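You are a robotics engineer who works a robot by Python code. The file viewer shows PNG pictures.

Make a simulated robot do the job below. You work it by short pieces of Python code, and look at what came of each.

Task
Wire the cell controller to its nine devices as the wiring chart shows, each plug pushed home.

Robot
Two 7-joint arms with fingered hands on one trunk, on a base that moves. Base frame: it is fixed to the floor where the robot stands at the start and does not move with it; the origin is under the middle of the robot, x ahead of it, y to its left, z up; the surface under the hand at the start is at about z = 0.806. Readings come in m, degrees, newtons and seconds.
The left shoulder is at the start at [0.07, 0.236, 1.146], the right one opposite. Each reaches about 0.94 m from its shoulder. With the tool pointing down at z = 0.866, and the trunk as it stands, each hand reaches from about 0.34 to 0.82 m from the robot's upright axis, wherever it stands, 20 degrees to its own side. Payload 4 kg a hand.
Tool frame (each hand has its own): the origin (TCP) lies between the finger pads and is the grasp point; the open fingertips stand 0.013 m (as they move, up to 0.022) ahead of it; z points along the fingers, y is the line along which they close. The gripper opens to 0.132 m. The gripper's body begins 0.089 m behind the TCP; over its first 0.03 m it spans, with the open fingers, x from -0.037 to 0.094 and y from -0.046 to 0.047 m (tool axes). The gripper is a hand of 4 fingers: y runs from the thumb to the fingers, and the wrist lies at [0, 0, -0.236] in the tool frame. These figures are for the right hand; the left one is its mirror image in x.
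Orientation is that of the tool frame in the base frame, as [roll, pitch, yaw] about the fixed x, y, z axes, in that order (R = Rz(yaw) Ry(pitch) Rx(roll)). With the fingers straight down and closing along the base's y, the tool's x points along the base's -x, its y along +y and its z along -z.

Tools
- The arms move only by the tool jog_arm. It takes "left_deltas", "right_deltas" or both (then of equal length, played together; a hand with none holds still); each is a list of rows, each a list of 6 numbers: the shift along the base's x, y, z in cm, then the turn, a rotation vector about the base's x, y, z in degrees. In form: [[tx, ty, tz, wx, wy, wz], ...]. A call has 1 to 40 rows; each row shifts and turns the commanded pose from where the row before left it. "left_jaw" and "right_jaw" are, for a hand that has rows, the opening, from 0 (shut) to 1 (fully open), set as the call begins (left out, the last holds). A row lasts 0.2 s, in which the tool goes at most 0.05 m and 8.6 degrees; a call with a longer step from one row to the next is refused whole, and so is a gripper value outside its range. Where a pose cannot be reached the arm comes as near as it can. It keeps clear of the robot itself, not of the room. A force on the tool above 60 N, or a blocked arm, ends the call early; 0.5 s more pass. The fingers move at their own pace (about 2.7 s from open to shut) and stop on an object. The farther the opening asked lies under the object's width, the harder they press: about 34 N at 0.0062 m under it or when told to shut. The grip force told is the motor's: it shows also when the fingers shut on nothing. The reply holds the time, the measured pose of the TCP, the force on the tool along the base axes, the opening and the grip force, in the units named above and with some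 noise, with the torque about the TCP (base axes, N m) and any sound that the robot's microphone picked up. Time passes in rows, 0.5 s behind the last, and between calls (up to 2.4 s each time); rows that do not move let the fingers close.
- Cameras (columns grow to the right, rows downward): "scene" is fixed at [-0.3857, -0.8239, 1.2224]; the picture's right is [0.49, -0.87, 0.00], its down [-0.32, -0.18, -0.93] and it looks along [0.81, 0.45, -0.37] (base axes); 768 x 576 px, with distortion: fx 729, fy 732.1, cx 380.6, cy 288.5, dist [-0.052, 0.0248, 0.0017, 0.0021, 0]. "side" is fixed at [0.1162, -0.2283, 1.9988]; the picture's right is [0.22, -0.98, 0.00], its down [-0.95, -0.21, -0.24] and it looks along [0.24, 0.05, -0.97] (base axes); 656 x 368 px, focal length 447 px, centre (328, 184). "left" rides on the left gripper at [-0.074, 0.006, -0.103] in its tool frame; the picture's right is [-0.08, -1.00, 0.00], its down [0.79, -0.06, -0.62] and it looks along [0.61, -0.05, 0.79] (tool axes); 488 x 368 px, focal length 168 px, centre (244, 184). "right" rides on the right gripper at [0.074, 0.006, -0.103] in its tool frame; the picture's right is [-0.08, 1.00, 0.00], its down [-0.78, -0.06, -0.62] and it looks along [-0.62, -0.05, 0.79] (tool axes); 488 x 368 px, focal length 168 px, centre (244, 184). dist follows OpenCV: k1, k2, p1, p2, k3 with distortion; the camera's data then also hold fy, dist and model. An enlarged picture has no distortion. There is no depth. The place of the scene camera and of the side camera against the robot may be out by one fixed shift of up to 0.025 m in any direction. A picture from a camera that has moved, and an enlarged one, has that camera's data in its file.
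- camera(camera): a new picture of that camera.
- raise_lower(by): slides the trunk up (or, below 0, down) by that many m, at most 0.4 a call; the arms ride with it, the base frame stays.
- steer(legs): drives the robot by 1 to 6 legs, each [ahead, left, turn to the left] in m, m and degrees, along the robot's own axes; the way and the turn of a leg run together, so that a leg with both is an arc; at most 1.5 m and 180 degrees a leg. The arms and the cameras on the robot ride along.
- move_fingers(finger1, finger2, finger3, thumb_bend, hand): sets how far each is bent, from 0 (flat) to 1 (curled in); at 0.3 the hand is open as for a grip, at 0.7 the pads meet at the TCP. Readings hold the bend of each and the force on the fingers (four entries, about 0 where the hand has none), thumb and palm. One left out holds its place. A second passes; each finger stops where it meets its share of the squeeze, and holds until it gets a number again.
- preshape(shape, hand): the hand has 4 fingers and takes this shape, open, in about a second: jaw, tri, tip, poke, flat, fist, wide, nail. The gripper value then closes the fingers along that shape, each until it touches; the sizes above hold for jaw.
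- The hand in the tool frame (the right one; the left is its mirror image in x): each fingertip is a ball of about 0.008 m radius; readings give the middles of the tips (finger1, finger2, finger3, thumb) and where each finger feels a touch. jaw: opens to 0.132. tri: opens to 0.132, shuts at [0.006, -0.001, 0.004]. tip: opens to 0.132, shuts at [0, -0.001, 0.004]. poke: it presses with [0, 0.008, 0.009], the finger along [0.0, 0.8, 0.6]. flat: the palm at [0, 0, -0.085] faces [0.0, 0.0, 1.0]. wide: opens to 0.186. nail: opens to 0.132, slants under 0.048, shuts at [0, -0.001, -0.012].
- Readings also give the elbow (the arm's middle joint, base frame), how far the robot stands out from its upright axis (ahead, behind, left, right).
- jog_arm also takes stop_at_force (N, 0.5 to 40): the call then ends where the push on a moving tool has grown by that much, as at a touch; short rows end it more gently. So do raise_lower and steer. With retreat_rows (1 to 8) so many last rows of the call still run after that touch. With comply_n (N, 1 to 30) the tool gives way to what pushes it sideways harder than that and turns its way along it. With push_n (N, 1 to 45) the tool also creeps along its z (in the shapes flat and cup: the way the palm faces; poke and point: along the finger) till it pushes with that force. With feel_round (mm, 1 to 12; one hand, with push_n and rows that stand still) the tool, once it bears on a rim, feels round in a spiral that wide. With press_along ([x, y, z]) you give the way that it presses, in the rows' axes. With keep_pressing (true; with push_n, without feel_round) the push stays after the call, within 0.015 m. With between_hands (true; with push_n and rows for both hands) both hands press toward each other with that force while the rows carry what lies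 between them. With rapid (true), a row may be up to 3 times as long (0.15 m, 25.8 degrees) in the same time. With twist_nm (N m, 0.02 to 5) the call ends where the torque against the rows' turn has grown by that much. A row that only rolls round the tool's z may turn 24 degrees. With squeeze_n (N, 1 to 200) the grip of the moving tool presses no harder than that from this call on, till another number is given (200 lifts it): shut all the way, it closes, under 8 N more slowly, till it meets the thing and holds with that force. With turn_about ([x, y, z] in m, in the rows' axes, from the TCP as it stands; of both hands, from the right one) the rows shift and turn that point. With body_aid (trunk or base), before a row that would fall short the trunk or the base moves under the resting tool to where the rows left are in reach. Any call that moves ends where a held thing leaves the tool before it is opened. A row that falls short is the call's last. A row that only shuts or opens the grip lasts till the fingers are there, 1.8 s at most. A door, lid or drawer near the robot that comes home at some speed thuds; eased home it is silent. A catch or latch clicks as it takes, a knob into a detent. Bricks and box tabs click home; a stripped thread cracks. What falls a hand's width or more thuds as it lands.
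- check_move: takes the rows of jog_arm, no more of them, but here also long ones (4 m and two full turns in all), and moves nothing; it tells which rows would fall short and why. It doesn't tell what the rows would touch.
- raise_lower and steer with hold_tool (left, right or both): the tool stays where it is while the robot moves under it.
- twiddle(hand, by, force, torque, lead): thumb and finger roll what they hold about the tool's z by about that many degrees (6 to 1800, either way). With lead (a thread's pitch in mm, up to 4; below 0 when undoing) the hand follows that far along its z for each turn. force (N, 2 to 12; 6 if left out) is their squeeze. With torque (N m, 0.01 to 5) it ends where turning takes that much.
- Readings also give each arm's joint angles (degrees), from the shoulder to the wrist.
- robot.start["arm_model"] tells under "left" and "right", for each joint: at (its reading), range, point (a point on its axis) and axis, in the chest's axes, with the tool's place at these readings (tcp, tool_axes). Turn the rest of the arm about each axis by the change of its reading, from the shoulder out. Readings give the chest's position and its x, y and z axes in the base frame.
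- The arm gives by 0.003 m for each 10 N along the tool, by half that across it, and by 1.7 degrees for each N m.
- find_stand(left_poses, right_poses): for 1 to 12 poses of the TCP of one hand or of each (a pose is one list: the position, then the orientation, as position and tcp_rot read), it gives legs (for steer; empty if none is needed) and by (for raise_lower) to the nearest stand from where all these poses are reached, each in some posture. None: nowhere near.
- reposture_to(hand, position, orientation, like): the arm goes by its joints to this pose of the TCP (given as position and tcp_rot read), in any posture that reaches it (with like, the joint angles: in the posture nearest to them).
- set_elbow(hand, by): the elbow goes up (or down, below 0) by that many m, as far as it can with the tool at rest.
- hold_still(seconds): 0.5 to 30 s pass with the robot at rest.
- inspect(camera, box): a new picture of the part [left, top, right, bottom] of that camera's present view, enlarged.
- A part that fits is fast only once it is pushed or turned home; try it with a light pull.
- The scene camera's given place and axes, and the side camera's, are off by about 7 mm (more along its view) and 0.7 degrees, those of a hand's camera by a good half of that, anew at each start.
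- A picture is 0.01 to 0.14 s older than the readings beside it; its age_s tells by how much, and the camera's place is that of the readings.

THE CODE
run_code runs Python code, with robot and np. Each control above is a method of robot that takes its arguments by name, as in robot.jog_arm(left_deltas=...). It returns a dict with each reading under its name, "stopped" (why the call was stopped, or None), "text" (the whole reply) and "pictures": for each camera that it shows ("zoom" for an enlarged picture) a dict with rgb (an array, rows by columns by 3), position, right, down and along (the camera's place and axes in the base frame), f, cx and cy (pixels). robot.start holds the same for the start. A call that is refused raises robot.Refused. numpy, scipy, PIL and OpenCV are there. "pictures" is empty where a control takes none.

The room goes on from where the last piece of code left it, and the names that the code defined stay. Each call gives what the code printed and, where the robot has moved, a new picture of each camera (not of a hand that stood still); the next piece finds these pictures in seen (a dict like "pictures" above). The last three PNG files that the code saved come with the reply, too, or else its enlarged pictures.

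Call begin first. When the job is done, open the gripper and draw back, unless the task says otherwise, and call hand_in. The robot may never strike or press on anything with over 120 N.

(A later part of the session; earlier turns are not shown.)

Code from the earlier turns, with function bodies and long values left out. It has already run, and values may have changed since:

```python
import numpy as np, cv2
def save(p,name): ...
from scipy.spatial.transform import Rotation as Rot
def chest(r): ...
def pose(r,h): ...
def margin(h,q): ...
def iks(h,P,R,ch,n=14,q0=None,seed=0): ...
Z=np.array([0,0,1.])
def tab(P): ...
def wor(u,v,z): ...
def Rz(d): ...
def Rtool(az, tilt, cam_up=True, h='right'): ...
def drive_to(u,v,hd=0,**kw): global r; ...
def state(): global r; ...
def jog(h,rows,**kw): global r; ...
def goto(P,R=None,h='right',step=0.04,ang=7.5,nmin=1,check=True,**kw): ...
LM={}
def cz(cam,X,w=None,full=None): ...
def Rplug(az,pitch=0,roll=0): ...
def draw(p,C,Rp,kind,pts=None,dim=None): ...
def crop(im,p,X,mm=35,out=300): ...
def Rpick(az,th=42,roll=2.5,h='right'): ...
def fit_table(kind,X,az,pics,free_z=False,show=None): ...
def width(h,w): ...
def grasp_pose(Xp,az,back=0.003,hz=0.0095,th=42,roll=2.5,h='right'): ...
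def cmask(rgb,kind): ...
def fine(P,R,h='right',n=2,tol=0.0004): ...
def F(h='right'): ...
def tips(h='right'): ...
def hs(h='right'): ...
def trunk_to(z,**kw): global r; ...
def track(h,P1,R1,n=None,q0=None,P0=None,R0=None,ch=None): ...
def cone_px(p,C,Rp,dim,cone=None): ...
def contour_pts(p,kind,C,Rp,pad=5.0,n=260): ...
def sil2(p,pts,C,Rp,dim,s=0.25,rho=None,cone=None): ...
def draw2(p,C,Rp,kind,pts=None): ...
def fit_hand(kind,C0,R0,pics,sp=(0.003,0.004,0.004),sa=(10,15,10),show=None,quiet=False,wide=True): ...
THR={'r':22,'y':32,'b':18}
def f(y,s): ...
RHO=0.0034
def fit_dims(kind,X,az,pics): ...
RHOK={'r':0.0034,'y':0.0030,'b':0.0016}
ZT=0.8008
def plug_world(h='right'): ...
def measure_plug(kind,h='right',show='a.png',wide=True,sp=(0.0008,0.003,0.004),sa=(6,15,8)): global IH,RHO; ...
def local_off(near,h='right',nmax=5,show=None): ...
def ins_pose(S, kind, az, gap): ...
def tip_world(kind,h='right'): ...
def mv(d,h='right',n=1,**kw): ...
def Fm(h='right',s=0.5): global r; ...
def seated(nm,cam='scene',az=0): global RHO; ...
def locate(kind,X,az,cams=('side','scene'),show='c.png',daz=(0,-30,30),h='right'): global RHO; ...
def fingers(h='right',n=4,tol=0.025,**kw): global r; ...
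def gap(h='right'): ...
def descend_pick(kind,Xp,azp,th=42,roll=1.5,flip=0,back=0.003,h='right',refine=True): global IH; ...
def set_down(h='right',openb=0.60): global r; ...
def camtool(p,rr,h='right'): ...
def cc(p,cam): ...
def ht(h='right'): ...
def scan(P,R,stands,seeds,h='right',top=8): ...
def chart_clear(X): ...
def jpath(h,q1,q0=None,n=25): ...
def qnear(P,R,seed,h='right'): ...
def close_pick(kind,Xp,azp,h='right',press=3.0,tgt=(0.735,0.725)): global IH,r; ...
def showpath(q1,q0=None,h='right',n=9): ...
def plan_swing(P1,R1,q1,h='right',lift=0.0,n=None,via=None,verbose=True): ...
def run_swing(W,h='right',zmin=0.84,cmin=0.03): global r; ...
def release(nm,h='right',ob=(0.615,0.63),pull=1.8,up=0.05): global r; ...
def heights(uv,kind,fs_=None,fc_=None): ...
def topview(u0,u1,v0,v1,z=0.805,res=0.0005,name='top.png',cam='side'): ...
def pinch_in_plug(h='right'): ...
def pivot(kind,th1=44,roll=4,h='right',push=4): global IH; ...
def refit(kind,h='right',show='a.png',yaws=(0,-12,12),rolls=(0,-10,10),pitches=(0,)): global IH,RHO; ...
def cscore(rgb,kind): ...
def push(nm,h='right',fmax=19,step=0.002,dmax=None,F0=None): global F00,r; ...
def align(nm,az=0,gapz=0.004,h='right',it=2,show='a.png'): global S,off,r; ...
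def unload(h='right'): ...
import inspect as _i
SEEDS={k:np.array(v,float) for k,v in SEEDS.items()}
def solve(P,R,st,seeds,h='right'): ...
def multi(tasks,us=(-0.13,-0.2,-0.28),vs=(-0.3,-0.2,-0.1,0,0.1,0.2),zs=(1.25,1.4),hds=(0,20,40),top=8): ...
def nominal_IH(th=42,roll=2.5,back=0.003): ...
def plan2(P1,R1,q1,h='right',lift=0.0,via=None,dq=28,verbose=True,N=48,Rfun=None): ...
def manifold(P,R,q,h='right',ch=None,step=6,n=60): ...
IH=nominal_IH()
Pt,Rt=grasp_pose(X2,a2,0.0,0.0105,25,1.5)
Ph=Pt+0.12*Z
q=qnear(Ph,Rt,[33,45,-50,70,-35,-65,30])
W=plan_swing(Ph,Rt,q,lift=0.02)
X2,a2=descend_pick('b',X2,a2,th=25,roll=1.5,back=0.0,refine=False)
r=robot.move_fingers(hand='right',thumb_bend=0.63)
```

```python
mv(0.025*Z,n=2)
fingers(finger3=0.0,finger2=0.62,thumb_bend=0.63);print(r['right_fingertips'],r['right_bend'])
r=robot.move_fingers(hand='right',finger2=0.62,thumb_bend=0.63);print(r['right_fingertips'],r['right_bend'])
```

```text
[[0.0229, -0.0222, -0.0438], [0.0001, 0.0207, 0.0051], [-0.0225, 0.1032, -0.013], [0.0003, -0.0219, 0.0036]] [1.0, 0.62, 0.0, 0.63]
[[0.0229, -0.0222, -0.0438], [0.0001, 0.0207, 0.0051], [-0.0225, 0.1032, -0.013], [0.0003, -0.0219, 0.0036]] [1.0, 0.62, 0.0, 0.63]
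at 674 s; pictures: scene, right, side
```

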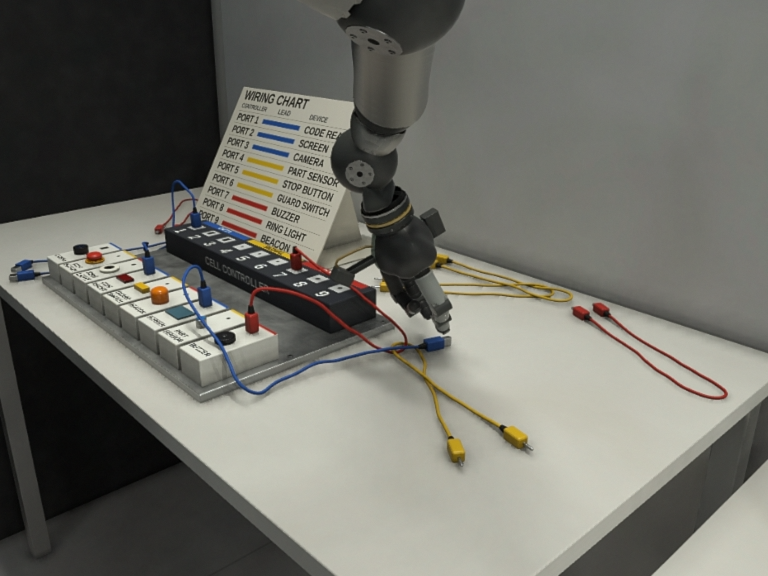

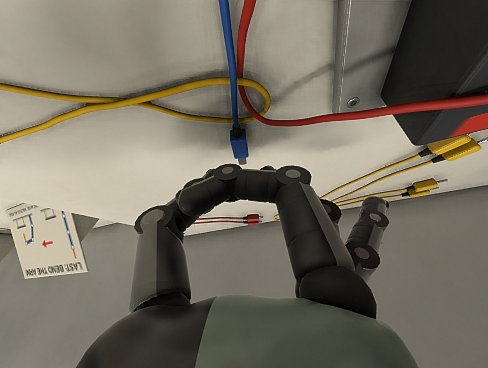

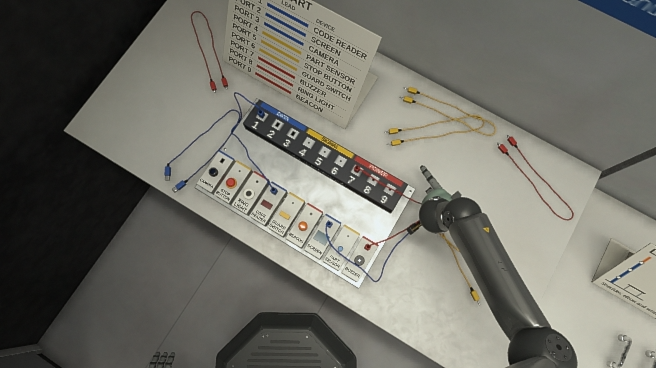

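```python
def pinch(kind,Xp,azp,h='right',press=2.5,tgt=(0.73,0.72)):
    global IH,r
    r=robot.move_fingers(hand=h,finger2=0.65,thumb_bend=0.66)
    jog(h,[[0,0,-0.1,0,0,0]]*10,stop_at_force=press)
    print('touch',F(h),r[h+'_finger forces'],tips(h)[:,2]-ZT)
    r=robot.move_fingers(hand=h,finger2=tgt[0],thumb_bend=tgt[1]);print('grip',r[h+'_finger forces'],'gap %.1f'%(gap(h)*1000))
    P,R=pose(r,h);IH=(R.T@(Xp-P),R.T@Rplug(azp))
def carry(X,az,up=0.02,h='right',vias=()):
    P0,R0=pose(r,h);z0=P0[2];C,Rp=plug_world(h);a0=np.degrees(np.arctan2(*tab(Rp[:,0])[[1,0]]))
    jog(h,[[0,0,up*100/4,0,0,0]]*4)
    for Xv,av,uv in list(vias)+[(X,az,up)]:
        R=Rz(av-a0)@R0;P=np.array(Xv)-R@IH[0];P[2]=z0+uv
        goto(P,R,h,step=0.02,stop_at_force=None) if False else goto(P,R,h,step=0.02)
        print('carry',tab(r[h+'_position']),F(h),r[h+'_finger forces'])
    mv(-(up-0.006)*Z,h,n=3)
X2,a2=descend_pick('b',X2,a2,th=25,roll=1.5,back=0.0,refine=False) if False else (X2,a2)
goto(Pt+0.005*Z,Rt,step=0.007,check=False,stop_at_force=4)
pinch('b',X2,a2)
carry(wor(0.53,-0.385,0),-27,up=0.02)
set_down()
X2,a2=locate('b',wor(0.53,-0.385,0.808),-27,cams=('scene','right'),show='a.png')
```

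```text
!! stopped in row 5 (right hand): the force on the tool changed by as much as was asked; the commanded pose now lies on the row's line, as far along as the tool got []
touch [-0.5  0.2  1.1] [0.0, 0.1, 0.0, 0.1, 1.1, 0.0] [0.0447 0.0114 0.0392 0.0111]
grip [0.0, 22.5, 0.1, 0.0, 19.6, 0.0] gap 8.9
carry [ 0.5269 -0.3873  0.838 ] [-0.8 -0.3  1.3] [0.0, 18.0, 0.0, 0.1, 17.9, 0.0]
!! stopped in row 6 (right hand): the force on the tool changed by as much as was asked; the commanded pose now lies on the row's line, as far along as the tool got []
plug b 2 [ 0.5224 -0.3708  0.807 ] -34.4 rms 0.16
at 688 s; pictures: scene, right, side, a.png
```

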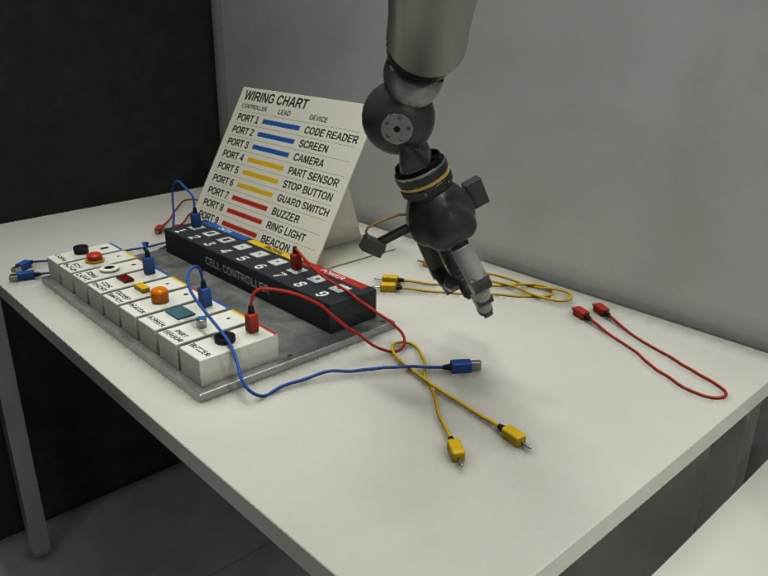

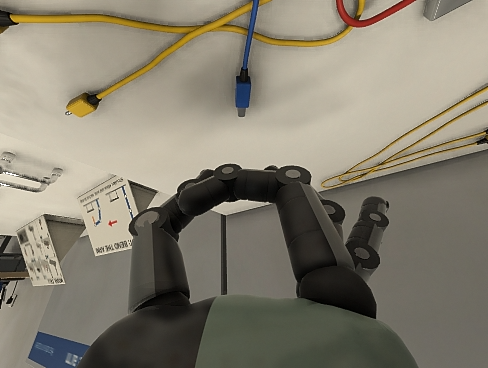

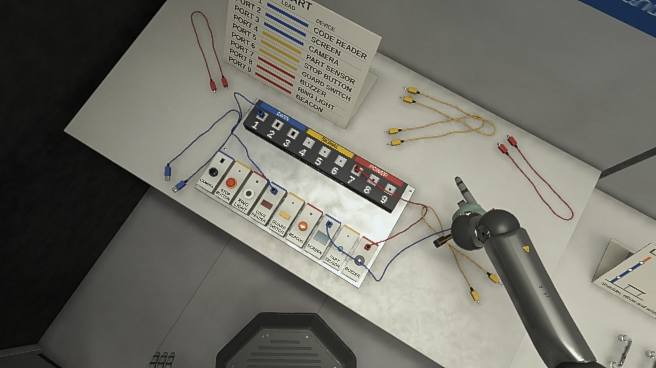

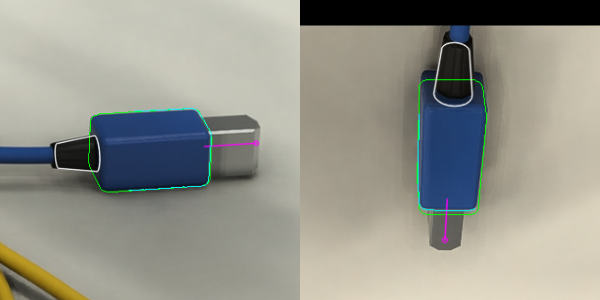

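```python
fingers(finger1=0,finger3=1.0,finger2=0.62,thumb_bend=0.63);print(r['right_bend'],gap())
Pg,Rg=grasp_pose(X2,a2,0.003,0.0105,42,3.5)
goto(Pg+0.08*Z,Rg);print(r['right_joint angles'])
X2,a2=locate('b',X2,a2,cams=('scene','right'),show='c.png',daz=(0,))
X2,a2=descend_pick('b',X2,a2,roll=3.5)
save(cz('scene',X2,130),'b.png')
```

```text
[0.01, 0.62, 1.0, 0.63] 0.026801168208356187
[39.9, 57.5, -66.7, 91.3, -59.1, -66.8, 82.3]
plug b 2 [ 0.5215 -0.3712  0.8075] -35.8 rms 0.16
plug b 1 [ 0.522  -0.3713  0.8078] -36.4 rms 0.167
hand cam shift [ 0.4 -0.1  0.3]
down [-0.4  0.2 -0.6] [0.0, 0.0, 0.1, 0.0, 0.0, 0.0] [0.8208 0.8184 0.8668 0.816 ]
at 697 s; pictures: scene, right, side, c.png, a.png, b.png
```

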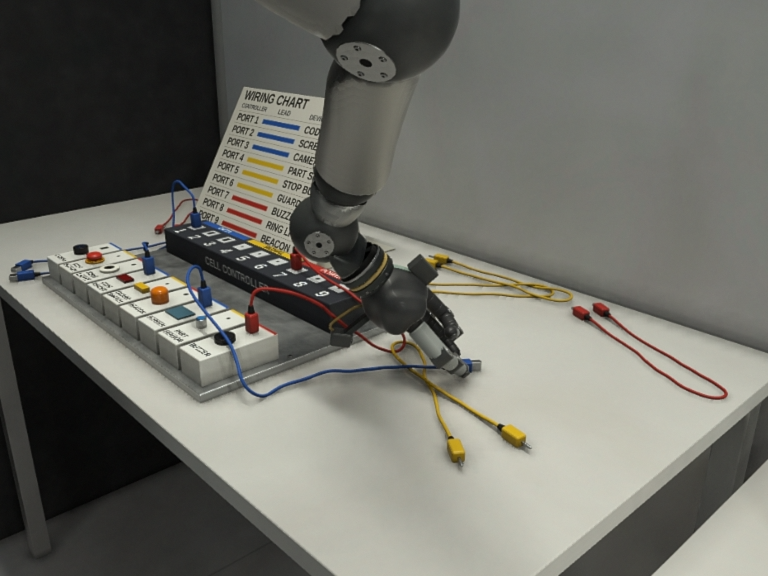

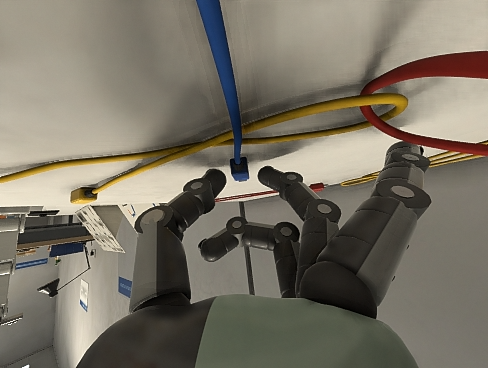

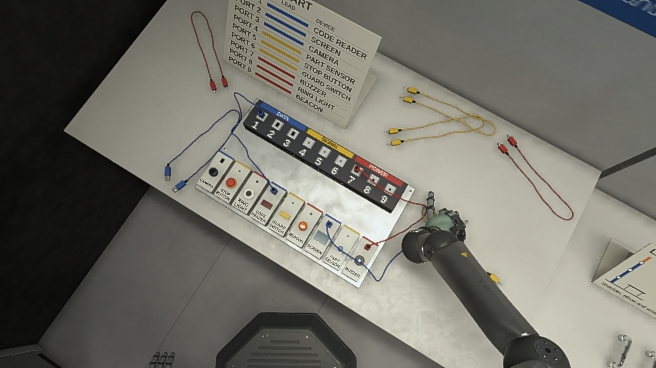

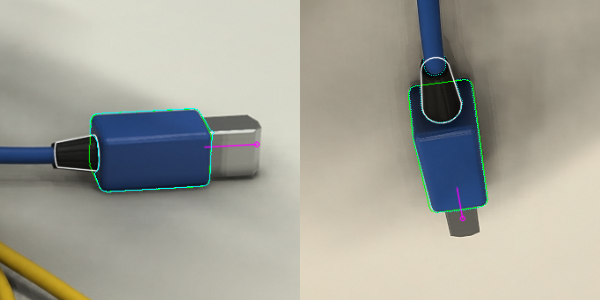

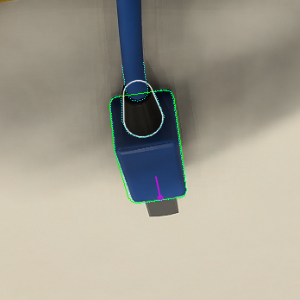

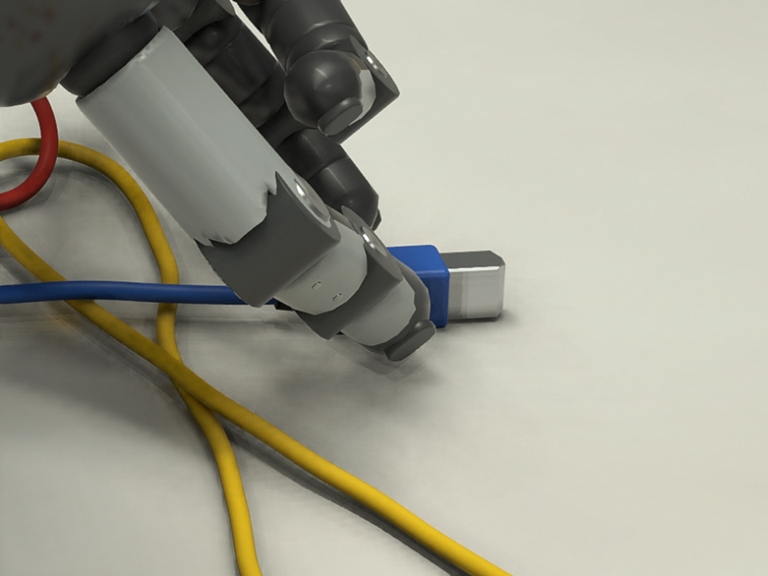

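```python
close_pick('b',X2,a2,tgt=(0.75,0.74))
print(pinch_in_plug(),r['right_joint angles'])
```

```text
gap 0.0161 [0.0, 0.0, 0.1, 0.0, 0.1, 0.0]
!! stopped in row 5 (right hand): the force on the tool changed by as much as was asked; the commanded pose now lies on the row's line, as far along as the tool got []
touch [-0.6  0.1  0.6] [0.0, 0.1, 0.0, 0.1, 0.0, 0.0] [0.0156 0.0131 0.0616 0.0124] None
700.3 fingers bend [0.01, 0.63, 1.0, 0.7] F [0.0, 14.8, 0.0, 0.1, 14.9, 0.2] grip 14.6 w 0.0982 [[0.0228, 0.1031, -0.0126], [-0.0003, 0.0188, 0.0068], [-0.0231, -0.0218, -0.0437], [0.0005, -0.0068, 0.0031]] [None, [0.0, 0.0144, 0.006], None, [0.0, 0.0003, 0.0039]]
[0.3 0.1 1.2] [0.016  0.0118 0.062  0.0124]
[0.0, 14.8, 0.0, 0.1, 14.7, 0.0]
fit 1 d [-0.6  0.4  0.1] rot [-7.7  0.  -1.4] off [] rms 0.174
in hand [ 0.7  7.1 11.2] phi 48.2 axis [ 0.797 -0.604 -0.004]
[-3.7 -2.1  4.7] [39.1, 55.1, -70.9, 86.5, -49.7, -66.0, 78.3]
at 702 s; pictures: scene, right, side, a.png
```

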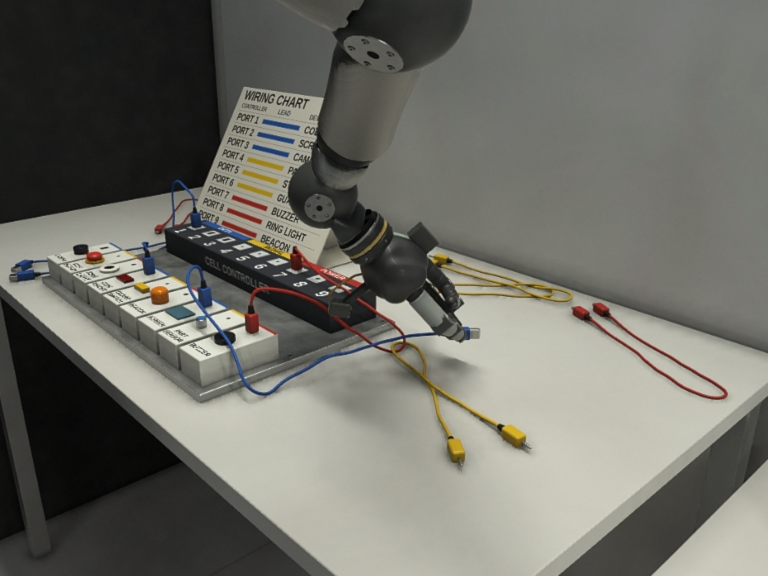

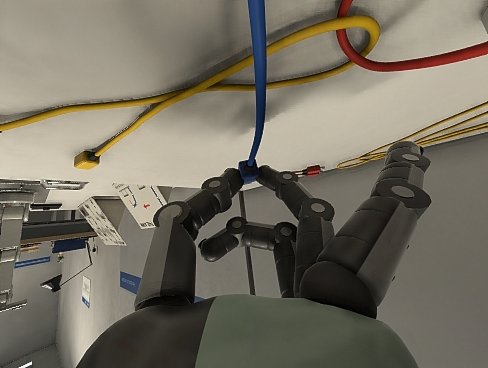

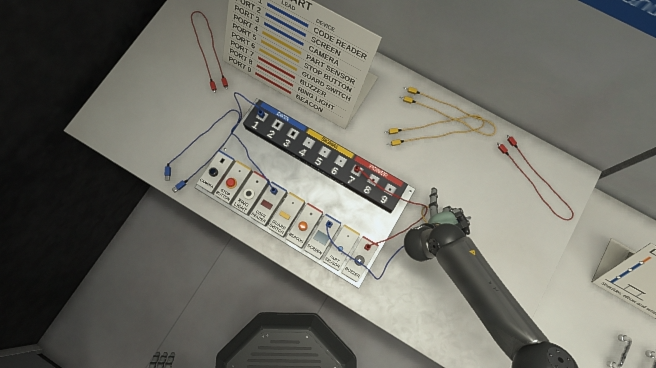

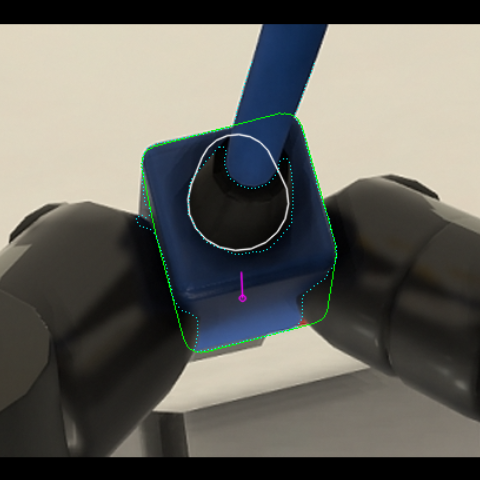

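```python
goto(r['right_position']+wor(-0.04,0.03,0.13)-wor(0,0,0))
fingers(finger1=0.58);print(r['right_finger forces'],r['right_bend'],r['right_joint angles'])
Pi,Ri=ins_pose(LM['p2'],'b',0,0.0)
for zz in (1.1,1.2,1.28):
    Pm=wor(0.42,-0.17,zz)
    print(zz,[(round(m),q.round().astype(int).tolist()) for m,q,e in iks('right',Pm,Ri,chest(r),n=6,q0=SEEDS['ins0u'])])
o=multi([(Pi,Ri,['ins0u'])],vs=(-0.05,0.05,0.15),us=(-0.19,),hds=(30,),zs=(1.4,),top=5)
```

```text
[0.0, 14.5, 0.0, 0.0, 14.5, 0.0] [0.57, 0.63, 1.0, 0.7] [90.2, 49.3, -123.4, 107.4, -83.5, -44.9, 135.2]
1.1 [(4, [116, 13, -141, 122, -80, -27, -32]), (2, [54, 49, -85, 125, 40, -113, 159]), (0, [14, 17, -14, 124, -54, -115, -168])]
1.2 [(5, [132, 16, -138, 128, -79, -15, -38])]
1.28 [(4, [144, 19, -135, 128, -80, -5, -47])]
28 (-0.19, 0.15, 1.4, 30) [56, 35, -90, 83, -56, -72, -105]
27 (-0.19, 0.05, 1.4, 30) [58, 19, -88, 66, -57, -71, -106]
23 (-0.19, -0.05, 1.4, 30) [61, 0, -91, 40, -48, -64, -116]
at 707 s; pictures: scene, right, side
```

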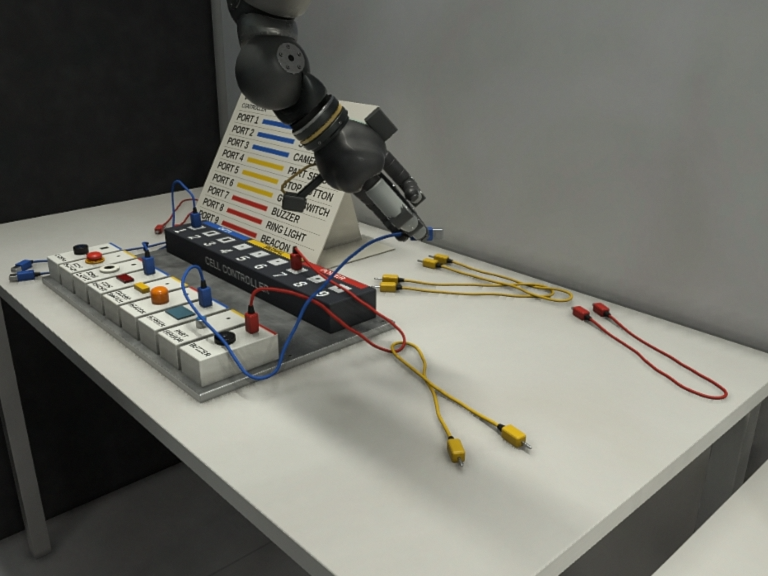

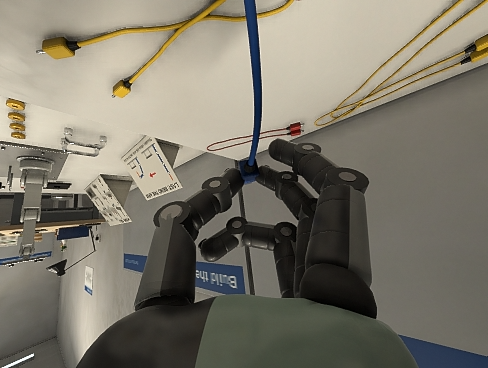

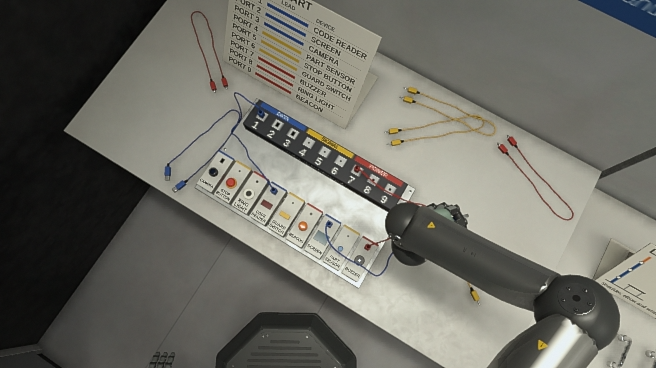

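```python
res=[]
for zz in (1.15,1.25):
  for az in (0,25,50):
    for tl in (48,70,90):
      Pm=wor(0.45,-0.12,zz);Rm=Rtool(az,tl,True)
      for sd in ([72,50,-100,100,-45,-60,-110],[100,60,-130,110,-45,-40,-100]):
        b=solve(Pm,Rm,(-0.187,-0.198,1.42,30),[np.array(sd,float)])
        if b and b[1][6]<0: res.append((round(b[0]),zz,az,tl,b[1].round().astype(int).tolist()))
for x in sorted(res,key=lambda x:-x[0])[:14]: print(x)
```

```text
(19, 1.15, 25, 48, [88, 57, -96, 125, -65, -50, -117])
(19, 1.15, 25, 48, [91, 57, -99, 125, -63, -49, -116])
(18, 1.25, 50, 48, [97, 72, -89, 126, -54, -19, -151])
(18, 1.25, 50, 48, [101, 72, -93, 126, -53, -19, -151])
(12, 1.25, 25, 48, [115, 54, -108, 128, -72, -34, -104])
(11, 1.25, 25, 48, [114, 54, -107, 128, -73, -34, -105])
(11, 1.25, 25, 90, [106, 42, -132, 131, -73, -101, -76])
(11, 1.25, 25, 90, [105, 42, -132, 131, -73, -101, -76])
(10, 1.15, 0, 70, [44, 43, -61, 121, -51, -105, -137])
(8, 1.15, 50, 48, [85, 73, -96, 124, -36, -27, -164])
(8, 1.15, 50, 48, [87, 72, -99, 124, -35, -27, -164])
(7, 1.25, 25, 70, [93, 65, -100, 137, -44, -70, -133])
(7, 1.25, 25, 70, [96, 64, -103, 137, -44, -70, -131])
(6, 1.15, 0, 48, [115, 23, -131, 118, -78, -34, -55])
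at 707 s; pictures: none, as the robot has not moved
```

```python
drive_to(-0.31,-0.17,30,hold_tool='right')
print(r['right_joint angles'],tab(r['right_position']),r['right_finger forces'],r['chest position'])
Pm=wor(0.42,-0.14,1.22);Rm=Rtool(20,52,True)
q=qnear(Pm,Rm,[90,55,-100,110,-60,-50,-115]);print(q.round(),margin('right',q))
W=plan2(Pm,Rm,q,lift=0.03)
```

```text
base [-0.3034 -0.1687  0.    ] 30.299999999999997 None
[92.1, 51.1, -124.8, 85.5, -62.7, -37.7, 104.3] [ 0.4795 -0.3306  0.9864] [0.0, 14.6, 0.1, 0.0, 14.6, 0.1] [-0.3423, -0.0638, 1.4014]
[  97.   66.  -93.  119.  -64.  -41. -127.] 20.02954782160777
  [  95   54 -122   91  -65  -39   80] [ 0.473 -0.311  1.02 ] zmin 0.976 chart 0.293 dev 0.001 [ 0.6  -0.29 -0.75]
  [  97   57 -118   97  -67  -41   57] [ 0.467 -0.291  1.053] zmin 0.993 chart 0.293 dev 0.001 [ 0.63 -0.22 -0.74]
  [  99   59 -114  102  -69  -41   33] [ 0.461 -0.271  1.084] zmin 1.005 chart 0.302 dev 0.000 [ 0.65 -0.16 -0.74]
  [ 100   61 -111  106  -70  -41   10] [ 0.455 -0.251  1.113] zmin 1.021 chart 0.330 dev 0.000 [ 0.68 -0.09 -0.73]
  [ 100   63 -107  109  -70  -41  -14] [ 0.449 -0.231  1.138] zmin 1.040 chart 0.352 dev 0.000 [ 0.7  -0.03 -0.72]
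  [ 100   64 -104  112  -70  -41  -38] [ 0.442 -0.211  1.16 ] zmin 1.064 chart 0.329 dev 0.000 [ 0.71  0.04 -0.7 ]
  [ 100   64 -100  114  -69  -41  -62] [ 0.436 -0.192  1.179] zmin 1.084 chart 0.320 dev 0.000 [ 0.72  0.1  -0.68]
  [ 99  65 -97 116 -68 -41 -87] [ 0.43  -0.172  1.196] zmin 1.109 chart 0.320 dev 0.000 [ 0.73  0.17 -0.66]
  [  98   65  -94  118  -65  -41 -112] [ 0.424 -0.152  1.211] zmin 1.140 chart 0.324 dev 0.000 [ 0.74  0.23 -0.63]
  [  97   66  -93  119  -64  -41 -127] [ 0.42 -0.14  1.22] zmin 1.179 chart 0.338 dev 0.000 [ 0.74  0.27 -0.62]
roll -222 rest 0 zmin 0.976 chart 0.293 margin 14
at 711 s; pictures: scene, right, left, side
```

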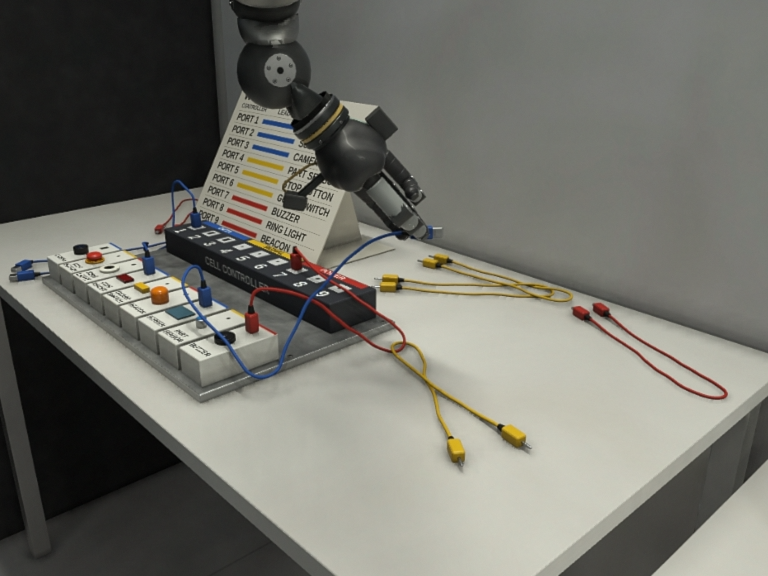

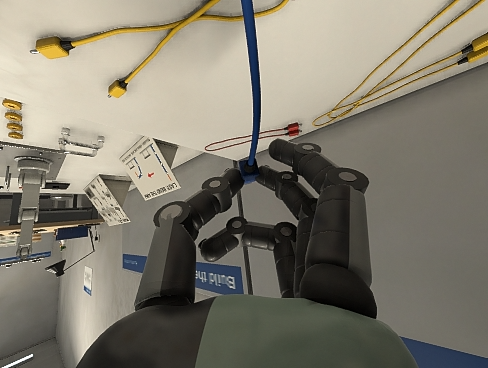

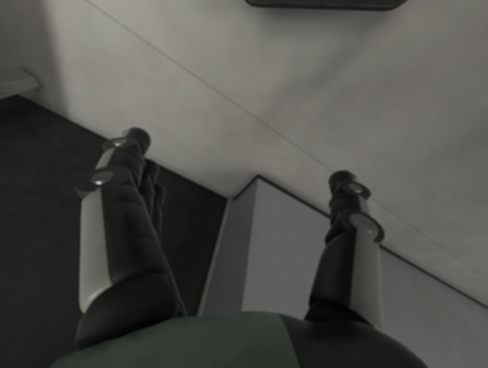

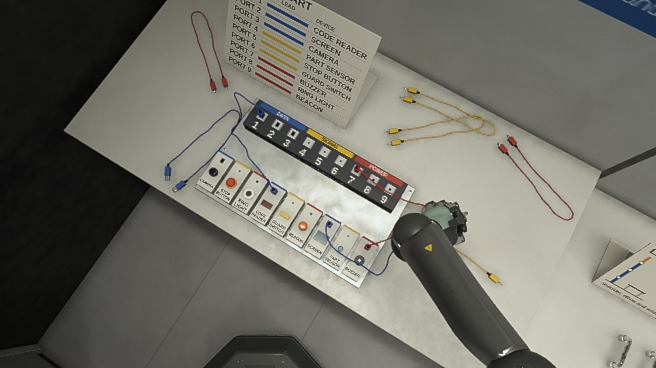

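```python
run_swing(W)
print(F(),r['right_finger forces'])
measure_plug('b',wide=False,sp=(0.0003,0.003,0.004));print(pinch_in_plug())
```

```text
swung [95.6, 65.6, -89.9, 119.3, -66.1, -41.1, -125.6] [0.0, 14.9, 0.1, 0.0, 14.8, 0.0]
[-0.4 -0.7 -0.7] [0.0, 14.9, 0.1, 0.0, 14.8, 0.0]
fit 1 d [-0.1  1.  -0.1] rot [ 4.7 -1.6 -1.7] off [] rms 0.179
in hand [ 0.9  8.1 11.4] phi 50.0 axis [ 0.017  0.051 -0.999]
[-3.2 -2.4  5.1]
at 727 s; pictures: scene, right, side, a.png
```

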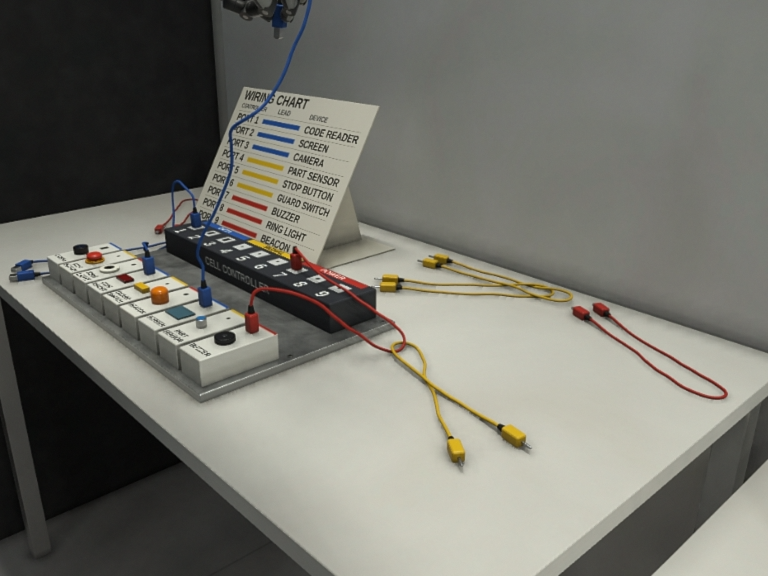

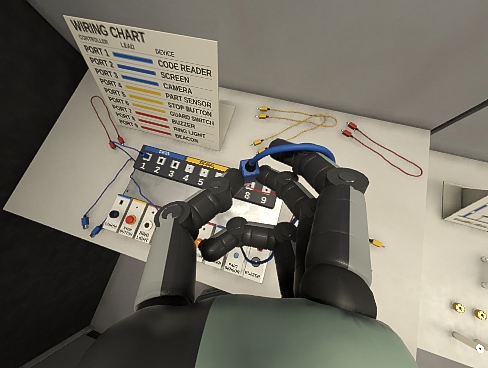

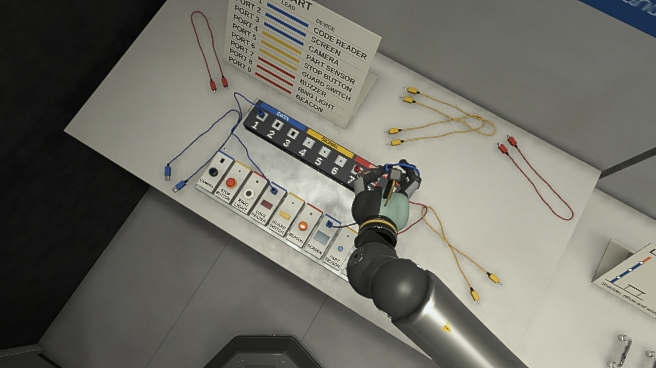

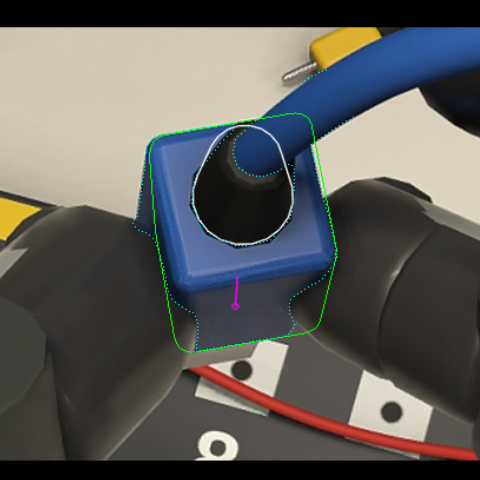

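```python
refit('b',yaws=(0,-10,10),rolls=(0,-8))
drive_to(-0.28,-0.03,30);print(tab(r['right_position']),F())
mv(-0.10*Z,n=4)
drive_to(-0.25,0.12,30);print(tab(r['right_position']),F(),r['right_finger forces'])
Pi,Ri=ins_pose(LM['p2'],'b',0,0.08)
q=qnear(Pi,Ri,[70,40,-100,85,-45,-62,-113]);print(q.round(),margin('right',q))
W=plan2(Pi,Ri,q,via=wor(-0.02,0,0)-wor(0,0,0))
```

```text
refit [-0.5 -1.2  0.1] [-0.7 -1.  -5.2] rms 0.163 pinch [-2.5 -1.5  5. ] phi 51.6
base [-0.2808 -0.0312  0.    ] 30.2 None
[ 0.4455 -0.0023  1.2214] [-0.5 -0.2 -0.5]
base [-0.2488  0.1167  0.    ] 30.5 None
[0.4747 0.149  1.1199] [-0.6 -0.5 -0.9] [0.0, 15.2, 0.1, 0.0, 15.0, 0.1]
[  60.   32.  -80.   78.  -65.  -75. -115.] 19.328897243004192
  [  65   43  -82   97  -70  -70 -111] [0.468 0.179 1.019] zmin 1.005 chart 0.207 dev 0.013 [ 0.77 -0.03 -0.63]
  [  60   32  -80   78  -65  -75 -115] [0.49  0.194 0.968] zmin 0.951 chart 0.150 dev 0.004 [ 0.77 -0.18 -0.62]
roll 12 rest 0 zmin 0.951 chart 0.150 margin 14
at 741 s; pictures: scene, right, left, side, a.png
```

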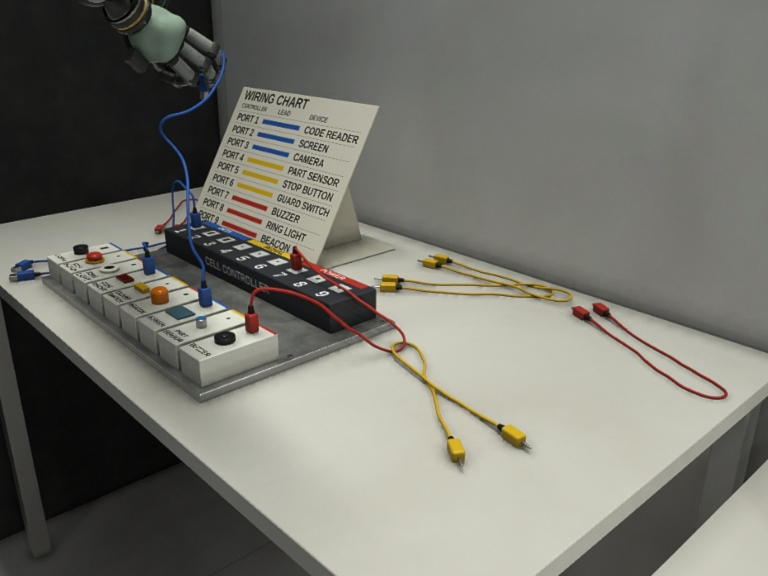

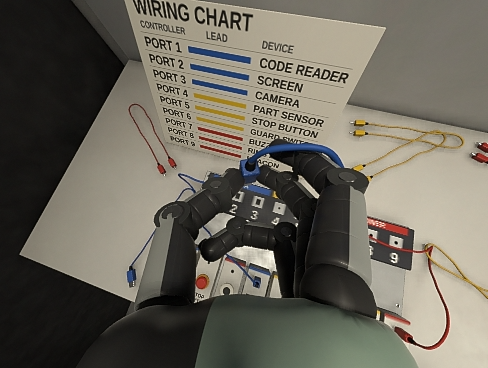

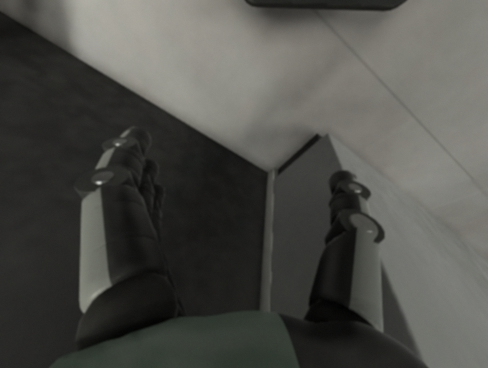

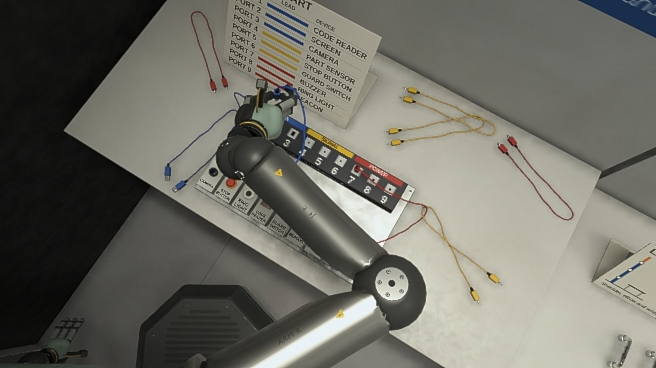

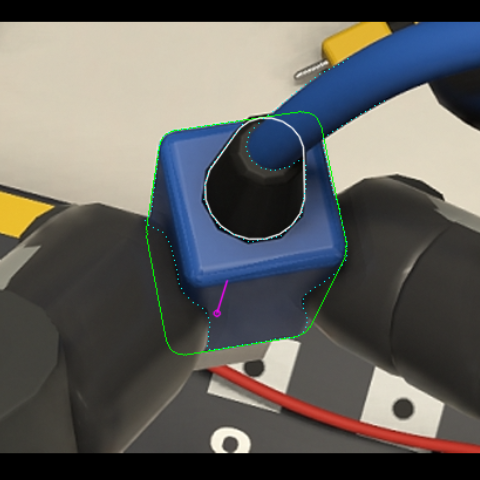

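```python
run_swing(W)
measure_plug('b',wide=False,sp=(0.0003,0.003,0.004));print(pinch_in_plug())
Pi,Ri=ins_pose(LM['p2'],'b',0,0.03);goto(Pi,Ri,step=0.015,check=False,stop_at_force=4);print(r['right_joint angles'],F())
state()
C,Rp=plug_world();z=cz('scene',C,90);save(draw2(z,C,Rp,'b'),'b.png')
```

```text
swung [60.9, 31.5, -81.1, 78.6, -67.8, -74.5, -111.3] [0.0, 14.9, 0.1, 0.0, 14.9, 0.1]
fit 1 d [-0.1  1.2  0. ] rot [ 0.7 -1.2  6.2] off [] rms 0.181
in hand [ 1.1  8.1 11. ] phi 51.9 axis [-0.018 -0.11  -0.994]
[-2.6 -2.4  5.1]
[63.4, 33.3, -96.0, 78.2, -46.2, -67.6, -114.6] [ 0.6 -1.9  0.1]
at 753 s; pictures: scene, right, side, a.png, b.png
```

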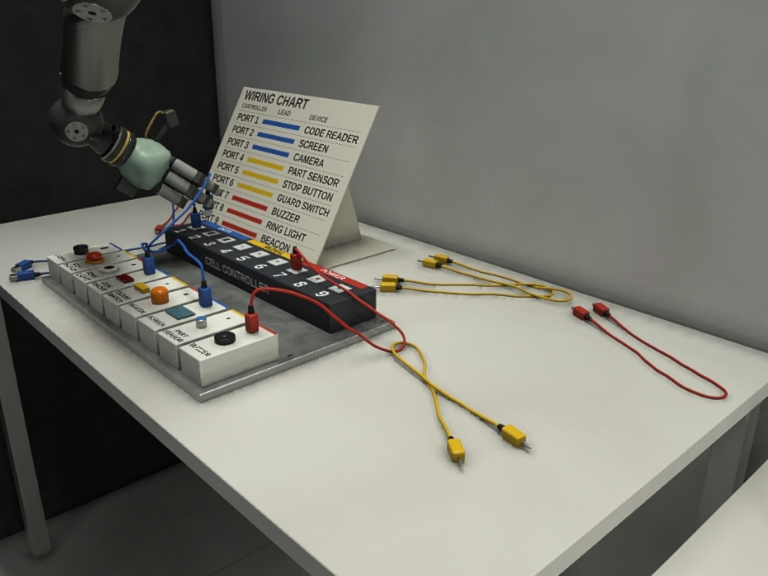

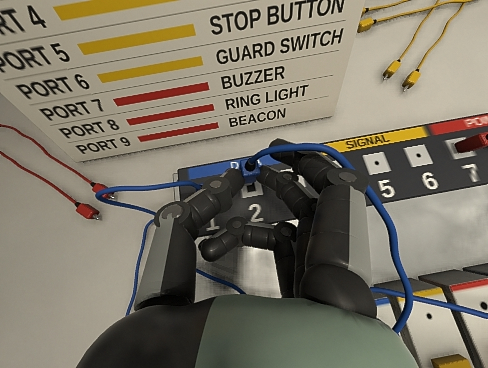

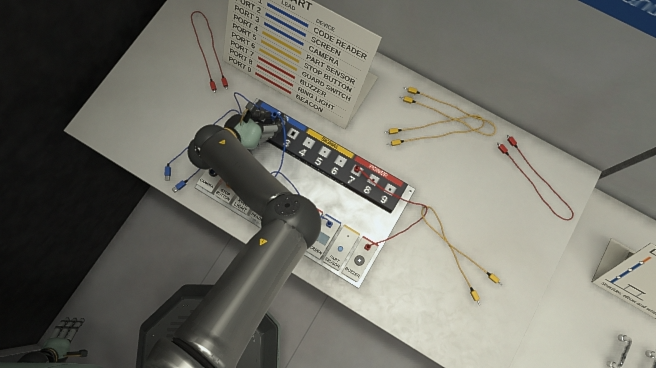

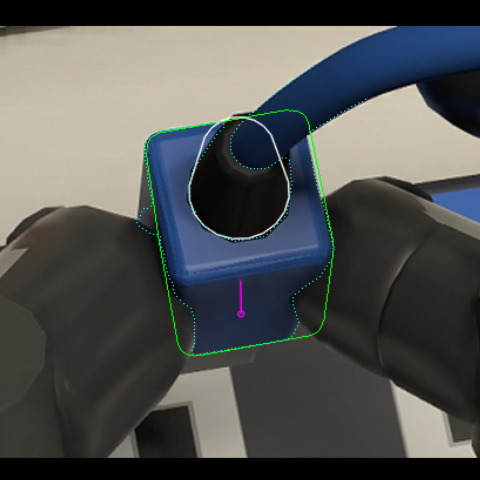

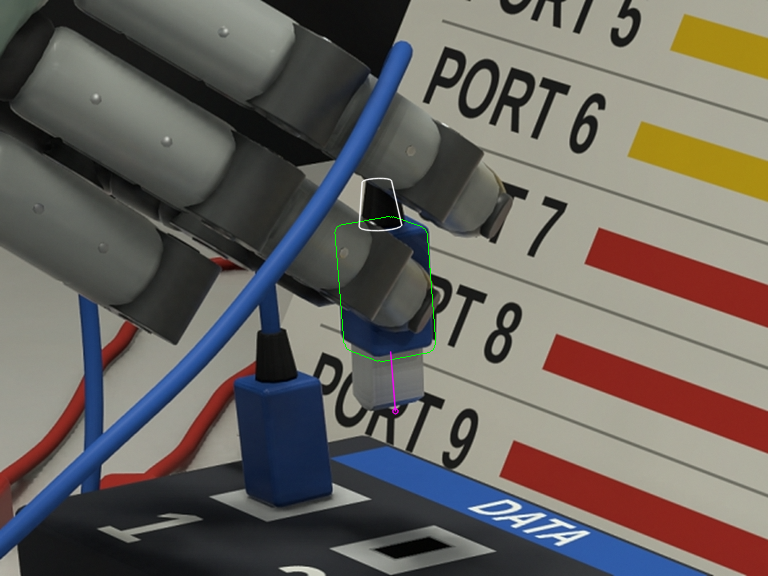

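```python
def tweak(d=(0,0,0),rot=(0,0,0)):
    global IH
    IH=(IH[0]+IH[1]@(np.array(d)/1000),IH[1]@Rot.from_rotvec(rot,degrees=True).as_matrix())
def show_plug(kind,name='a.png',cams=('right','scene')):
    global RHO;RHO=RHOK[kind];C,Rp=plug_world();ims=[]
    for c in cams:
        z=cz(c,C,62 if c=='right' else None);ims.append(crop(draw2(z,C,Rp,kind),z,C,mm=24,out=520))
    save(np.hstack(ims),name)
tweak((0.1,-1.2,0),(-0.7,0.6,-6.0))
Pi,Ri=ins_pose(LM['p2'],'b',0,0.03);goto(Pi,Ri,step=0.015,check=False,stop_at_force=4);state()
show_plug('b')
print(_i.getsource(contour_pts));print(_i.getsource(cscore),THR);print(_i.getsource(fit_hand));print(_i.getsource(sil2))
```

```text
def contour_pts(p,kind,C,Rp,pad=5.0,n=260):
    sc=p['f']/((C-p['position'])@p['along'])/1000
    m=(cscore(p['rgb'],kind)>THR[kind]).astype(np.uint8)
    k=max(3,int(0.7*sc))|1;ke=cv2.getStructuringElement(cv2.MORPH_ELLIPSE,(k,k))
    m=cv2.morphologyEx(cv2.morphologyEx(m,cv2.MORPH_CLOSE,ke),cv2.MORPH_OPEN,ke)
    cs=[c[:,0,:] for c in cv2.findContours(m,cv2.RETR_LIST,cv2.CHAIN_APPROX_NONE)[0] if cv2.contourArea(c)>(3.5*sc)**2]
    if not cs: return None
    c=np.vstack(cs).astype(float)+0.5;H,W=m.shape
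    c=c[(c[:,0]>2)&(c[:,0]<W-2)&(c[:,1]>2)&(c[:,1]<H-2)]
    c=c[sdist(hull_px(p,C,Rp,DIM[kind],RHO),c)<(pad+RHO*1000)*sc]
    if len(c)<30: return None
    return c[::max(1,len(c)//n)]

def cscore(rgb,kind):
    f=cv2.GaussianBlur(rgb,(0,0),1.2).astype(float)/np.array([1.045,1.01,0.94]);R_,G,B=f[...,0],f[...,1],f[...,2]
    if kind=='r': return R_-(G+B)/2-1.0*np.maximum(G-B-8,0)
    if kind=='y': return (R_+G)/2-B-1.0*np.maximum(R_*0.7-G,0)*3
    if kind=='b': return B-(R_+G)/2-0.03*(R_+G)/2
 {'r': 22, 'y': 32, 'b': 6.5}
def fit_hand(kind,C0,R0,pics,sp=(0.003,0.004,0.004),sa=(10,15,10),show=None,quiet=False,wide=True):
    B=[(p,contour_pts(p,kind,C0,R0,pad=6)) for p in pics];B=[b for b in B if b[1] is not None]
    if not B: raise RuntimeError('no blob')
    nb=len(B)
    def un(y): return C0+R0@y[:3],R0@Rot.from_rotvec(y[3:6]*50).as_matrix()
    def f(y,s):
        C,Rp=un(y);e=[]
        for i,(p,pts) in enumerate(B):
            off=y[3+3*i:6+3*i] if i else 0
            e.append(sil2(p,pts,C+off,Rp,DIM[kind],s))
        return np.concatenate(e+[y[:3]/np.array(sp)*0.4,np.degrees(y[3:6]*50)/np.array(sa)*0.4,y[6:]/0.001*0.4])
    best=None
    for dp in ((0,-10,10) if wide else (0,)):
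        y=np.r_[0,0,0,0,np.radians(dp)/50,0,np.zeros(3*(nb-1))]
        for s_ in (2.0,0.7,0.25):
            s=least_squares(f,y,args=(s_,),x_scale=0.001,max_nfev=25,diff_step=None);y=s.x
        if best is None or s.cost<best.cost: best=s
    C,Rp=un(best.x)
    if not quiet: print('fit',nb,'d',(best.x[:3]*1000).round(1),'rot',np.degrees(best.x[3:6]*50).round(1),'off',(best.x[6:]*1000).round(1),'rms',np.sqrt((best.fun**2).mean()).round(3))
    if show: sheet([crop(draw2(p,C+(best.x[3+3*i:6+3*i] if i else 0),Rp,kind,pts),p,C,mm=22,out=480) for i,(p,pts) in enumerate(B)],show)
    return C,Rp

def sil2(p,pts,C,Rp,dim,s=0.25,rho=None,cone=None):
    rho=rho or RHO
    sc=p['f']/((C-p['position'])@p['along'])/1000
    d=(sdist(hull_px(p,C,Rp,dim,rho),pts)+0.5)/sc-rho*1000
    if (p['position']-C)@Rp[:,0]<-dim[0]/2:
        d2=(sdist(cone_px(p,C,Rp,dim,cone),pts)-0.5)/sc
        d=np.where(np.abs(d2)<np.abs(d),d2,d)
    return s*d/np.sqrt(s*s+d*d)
at 755 s; pictures: scene, right, side, a.png
```

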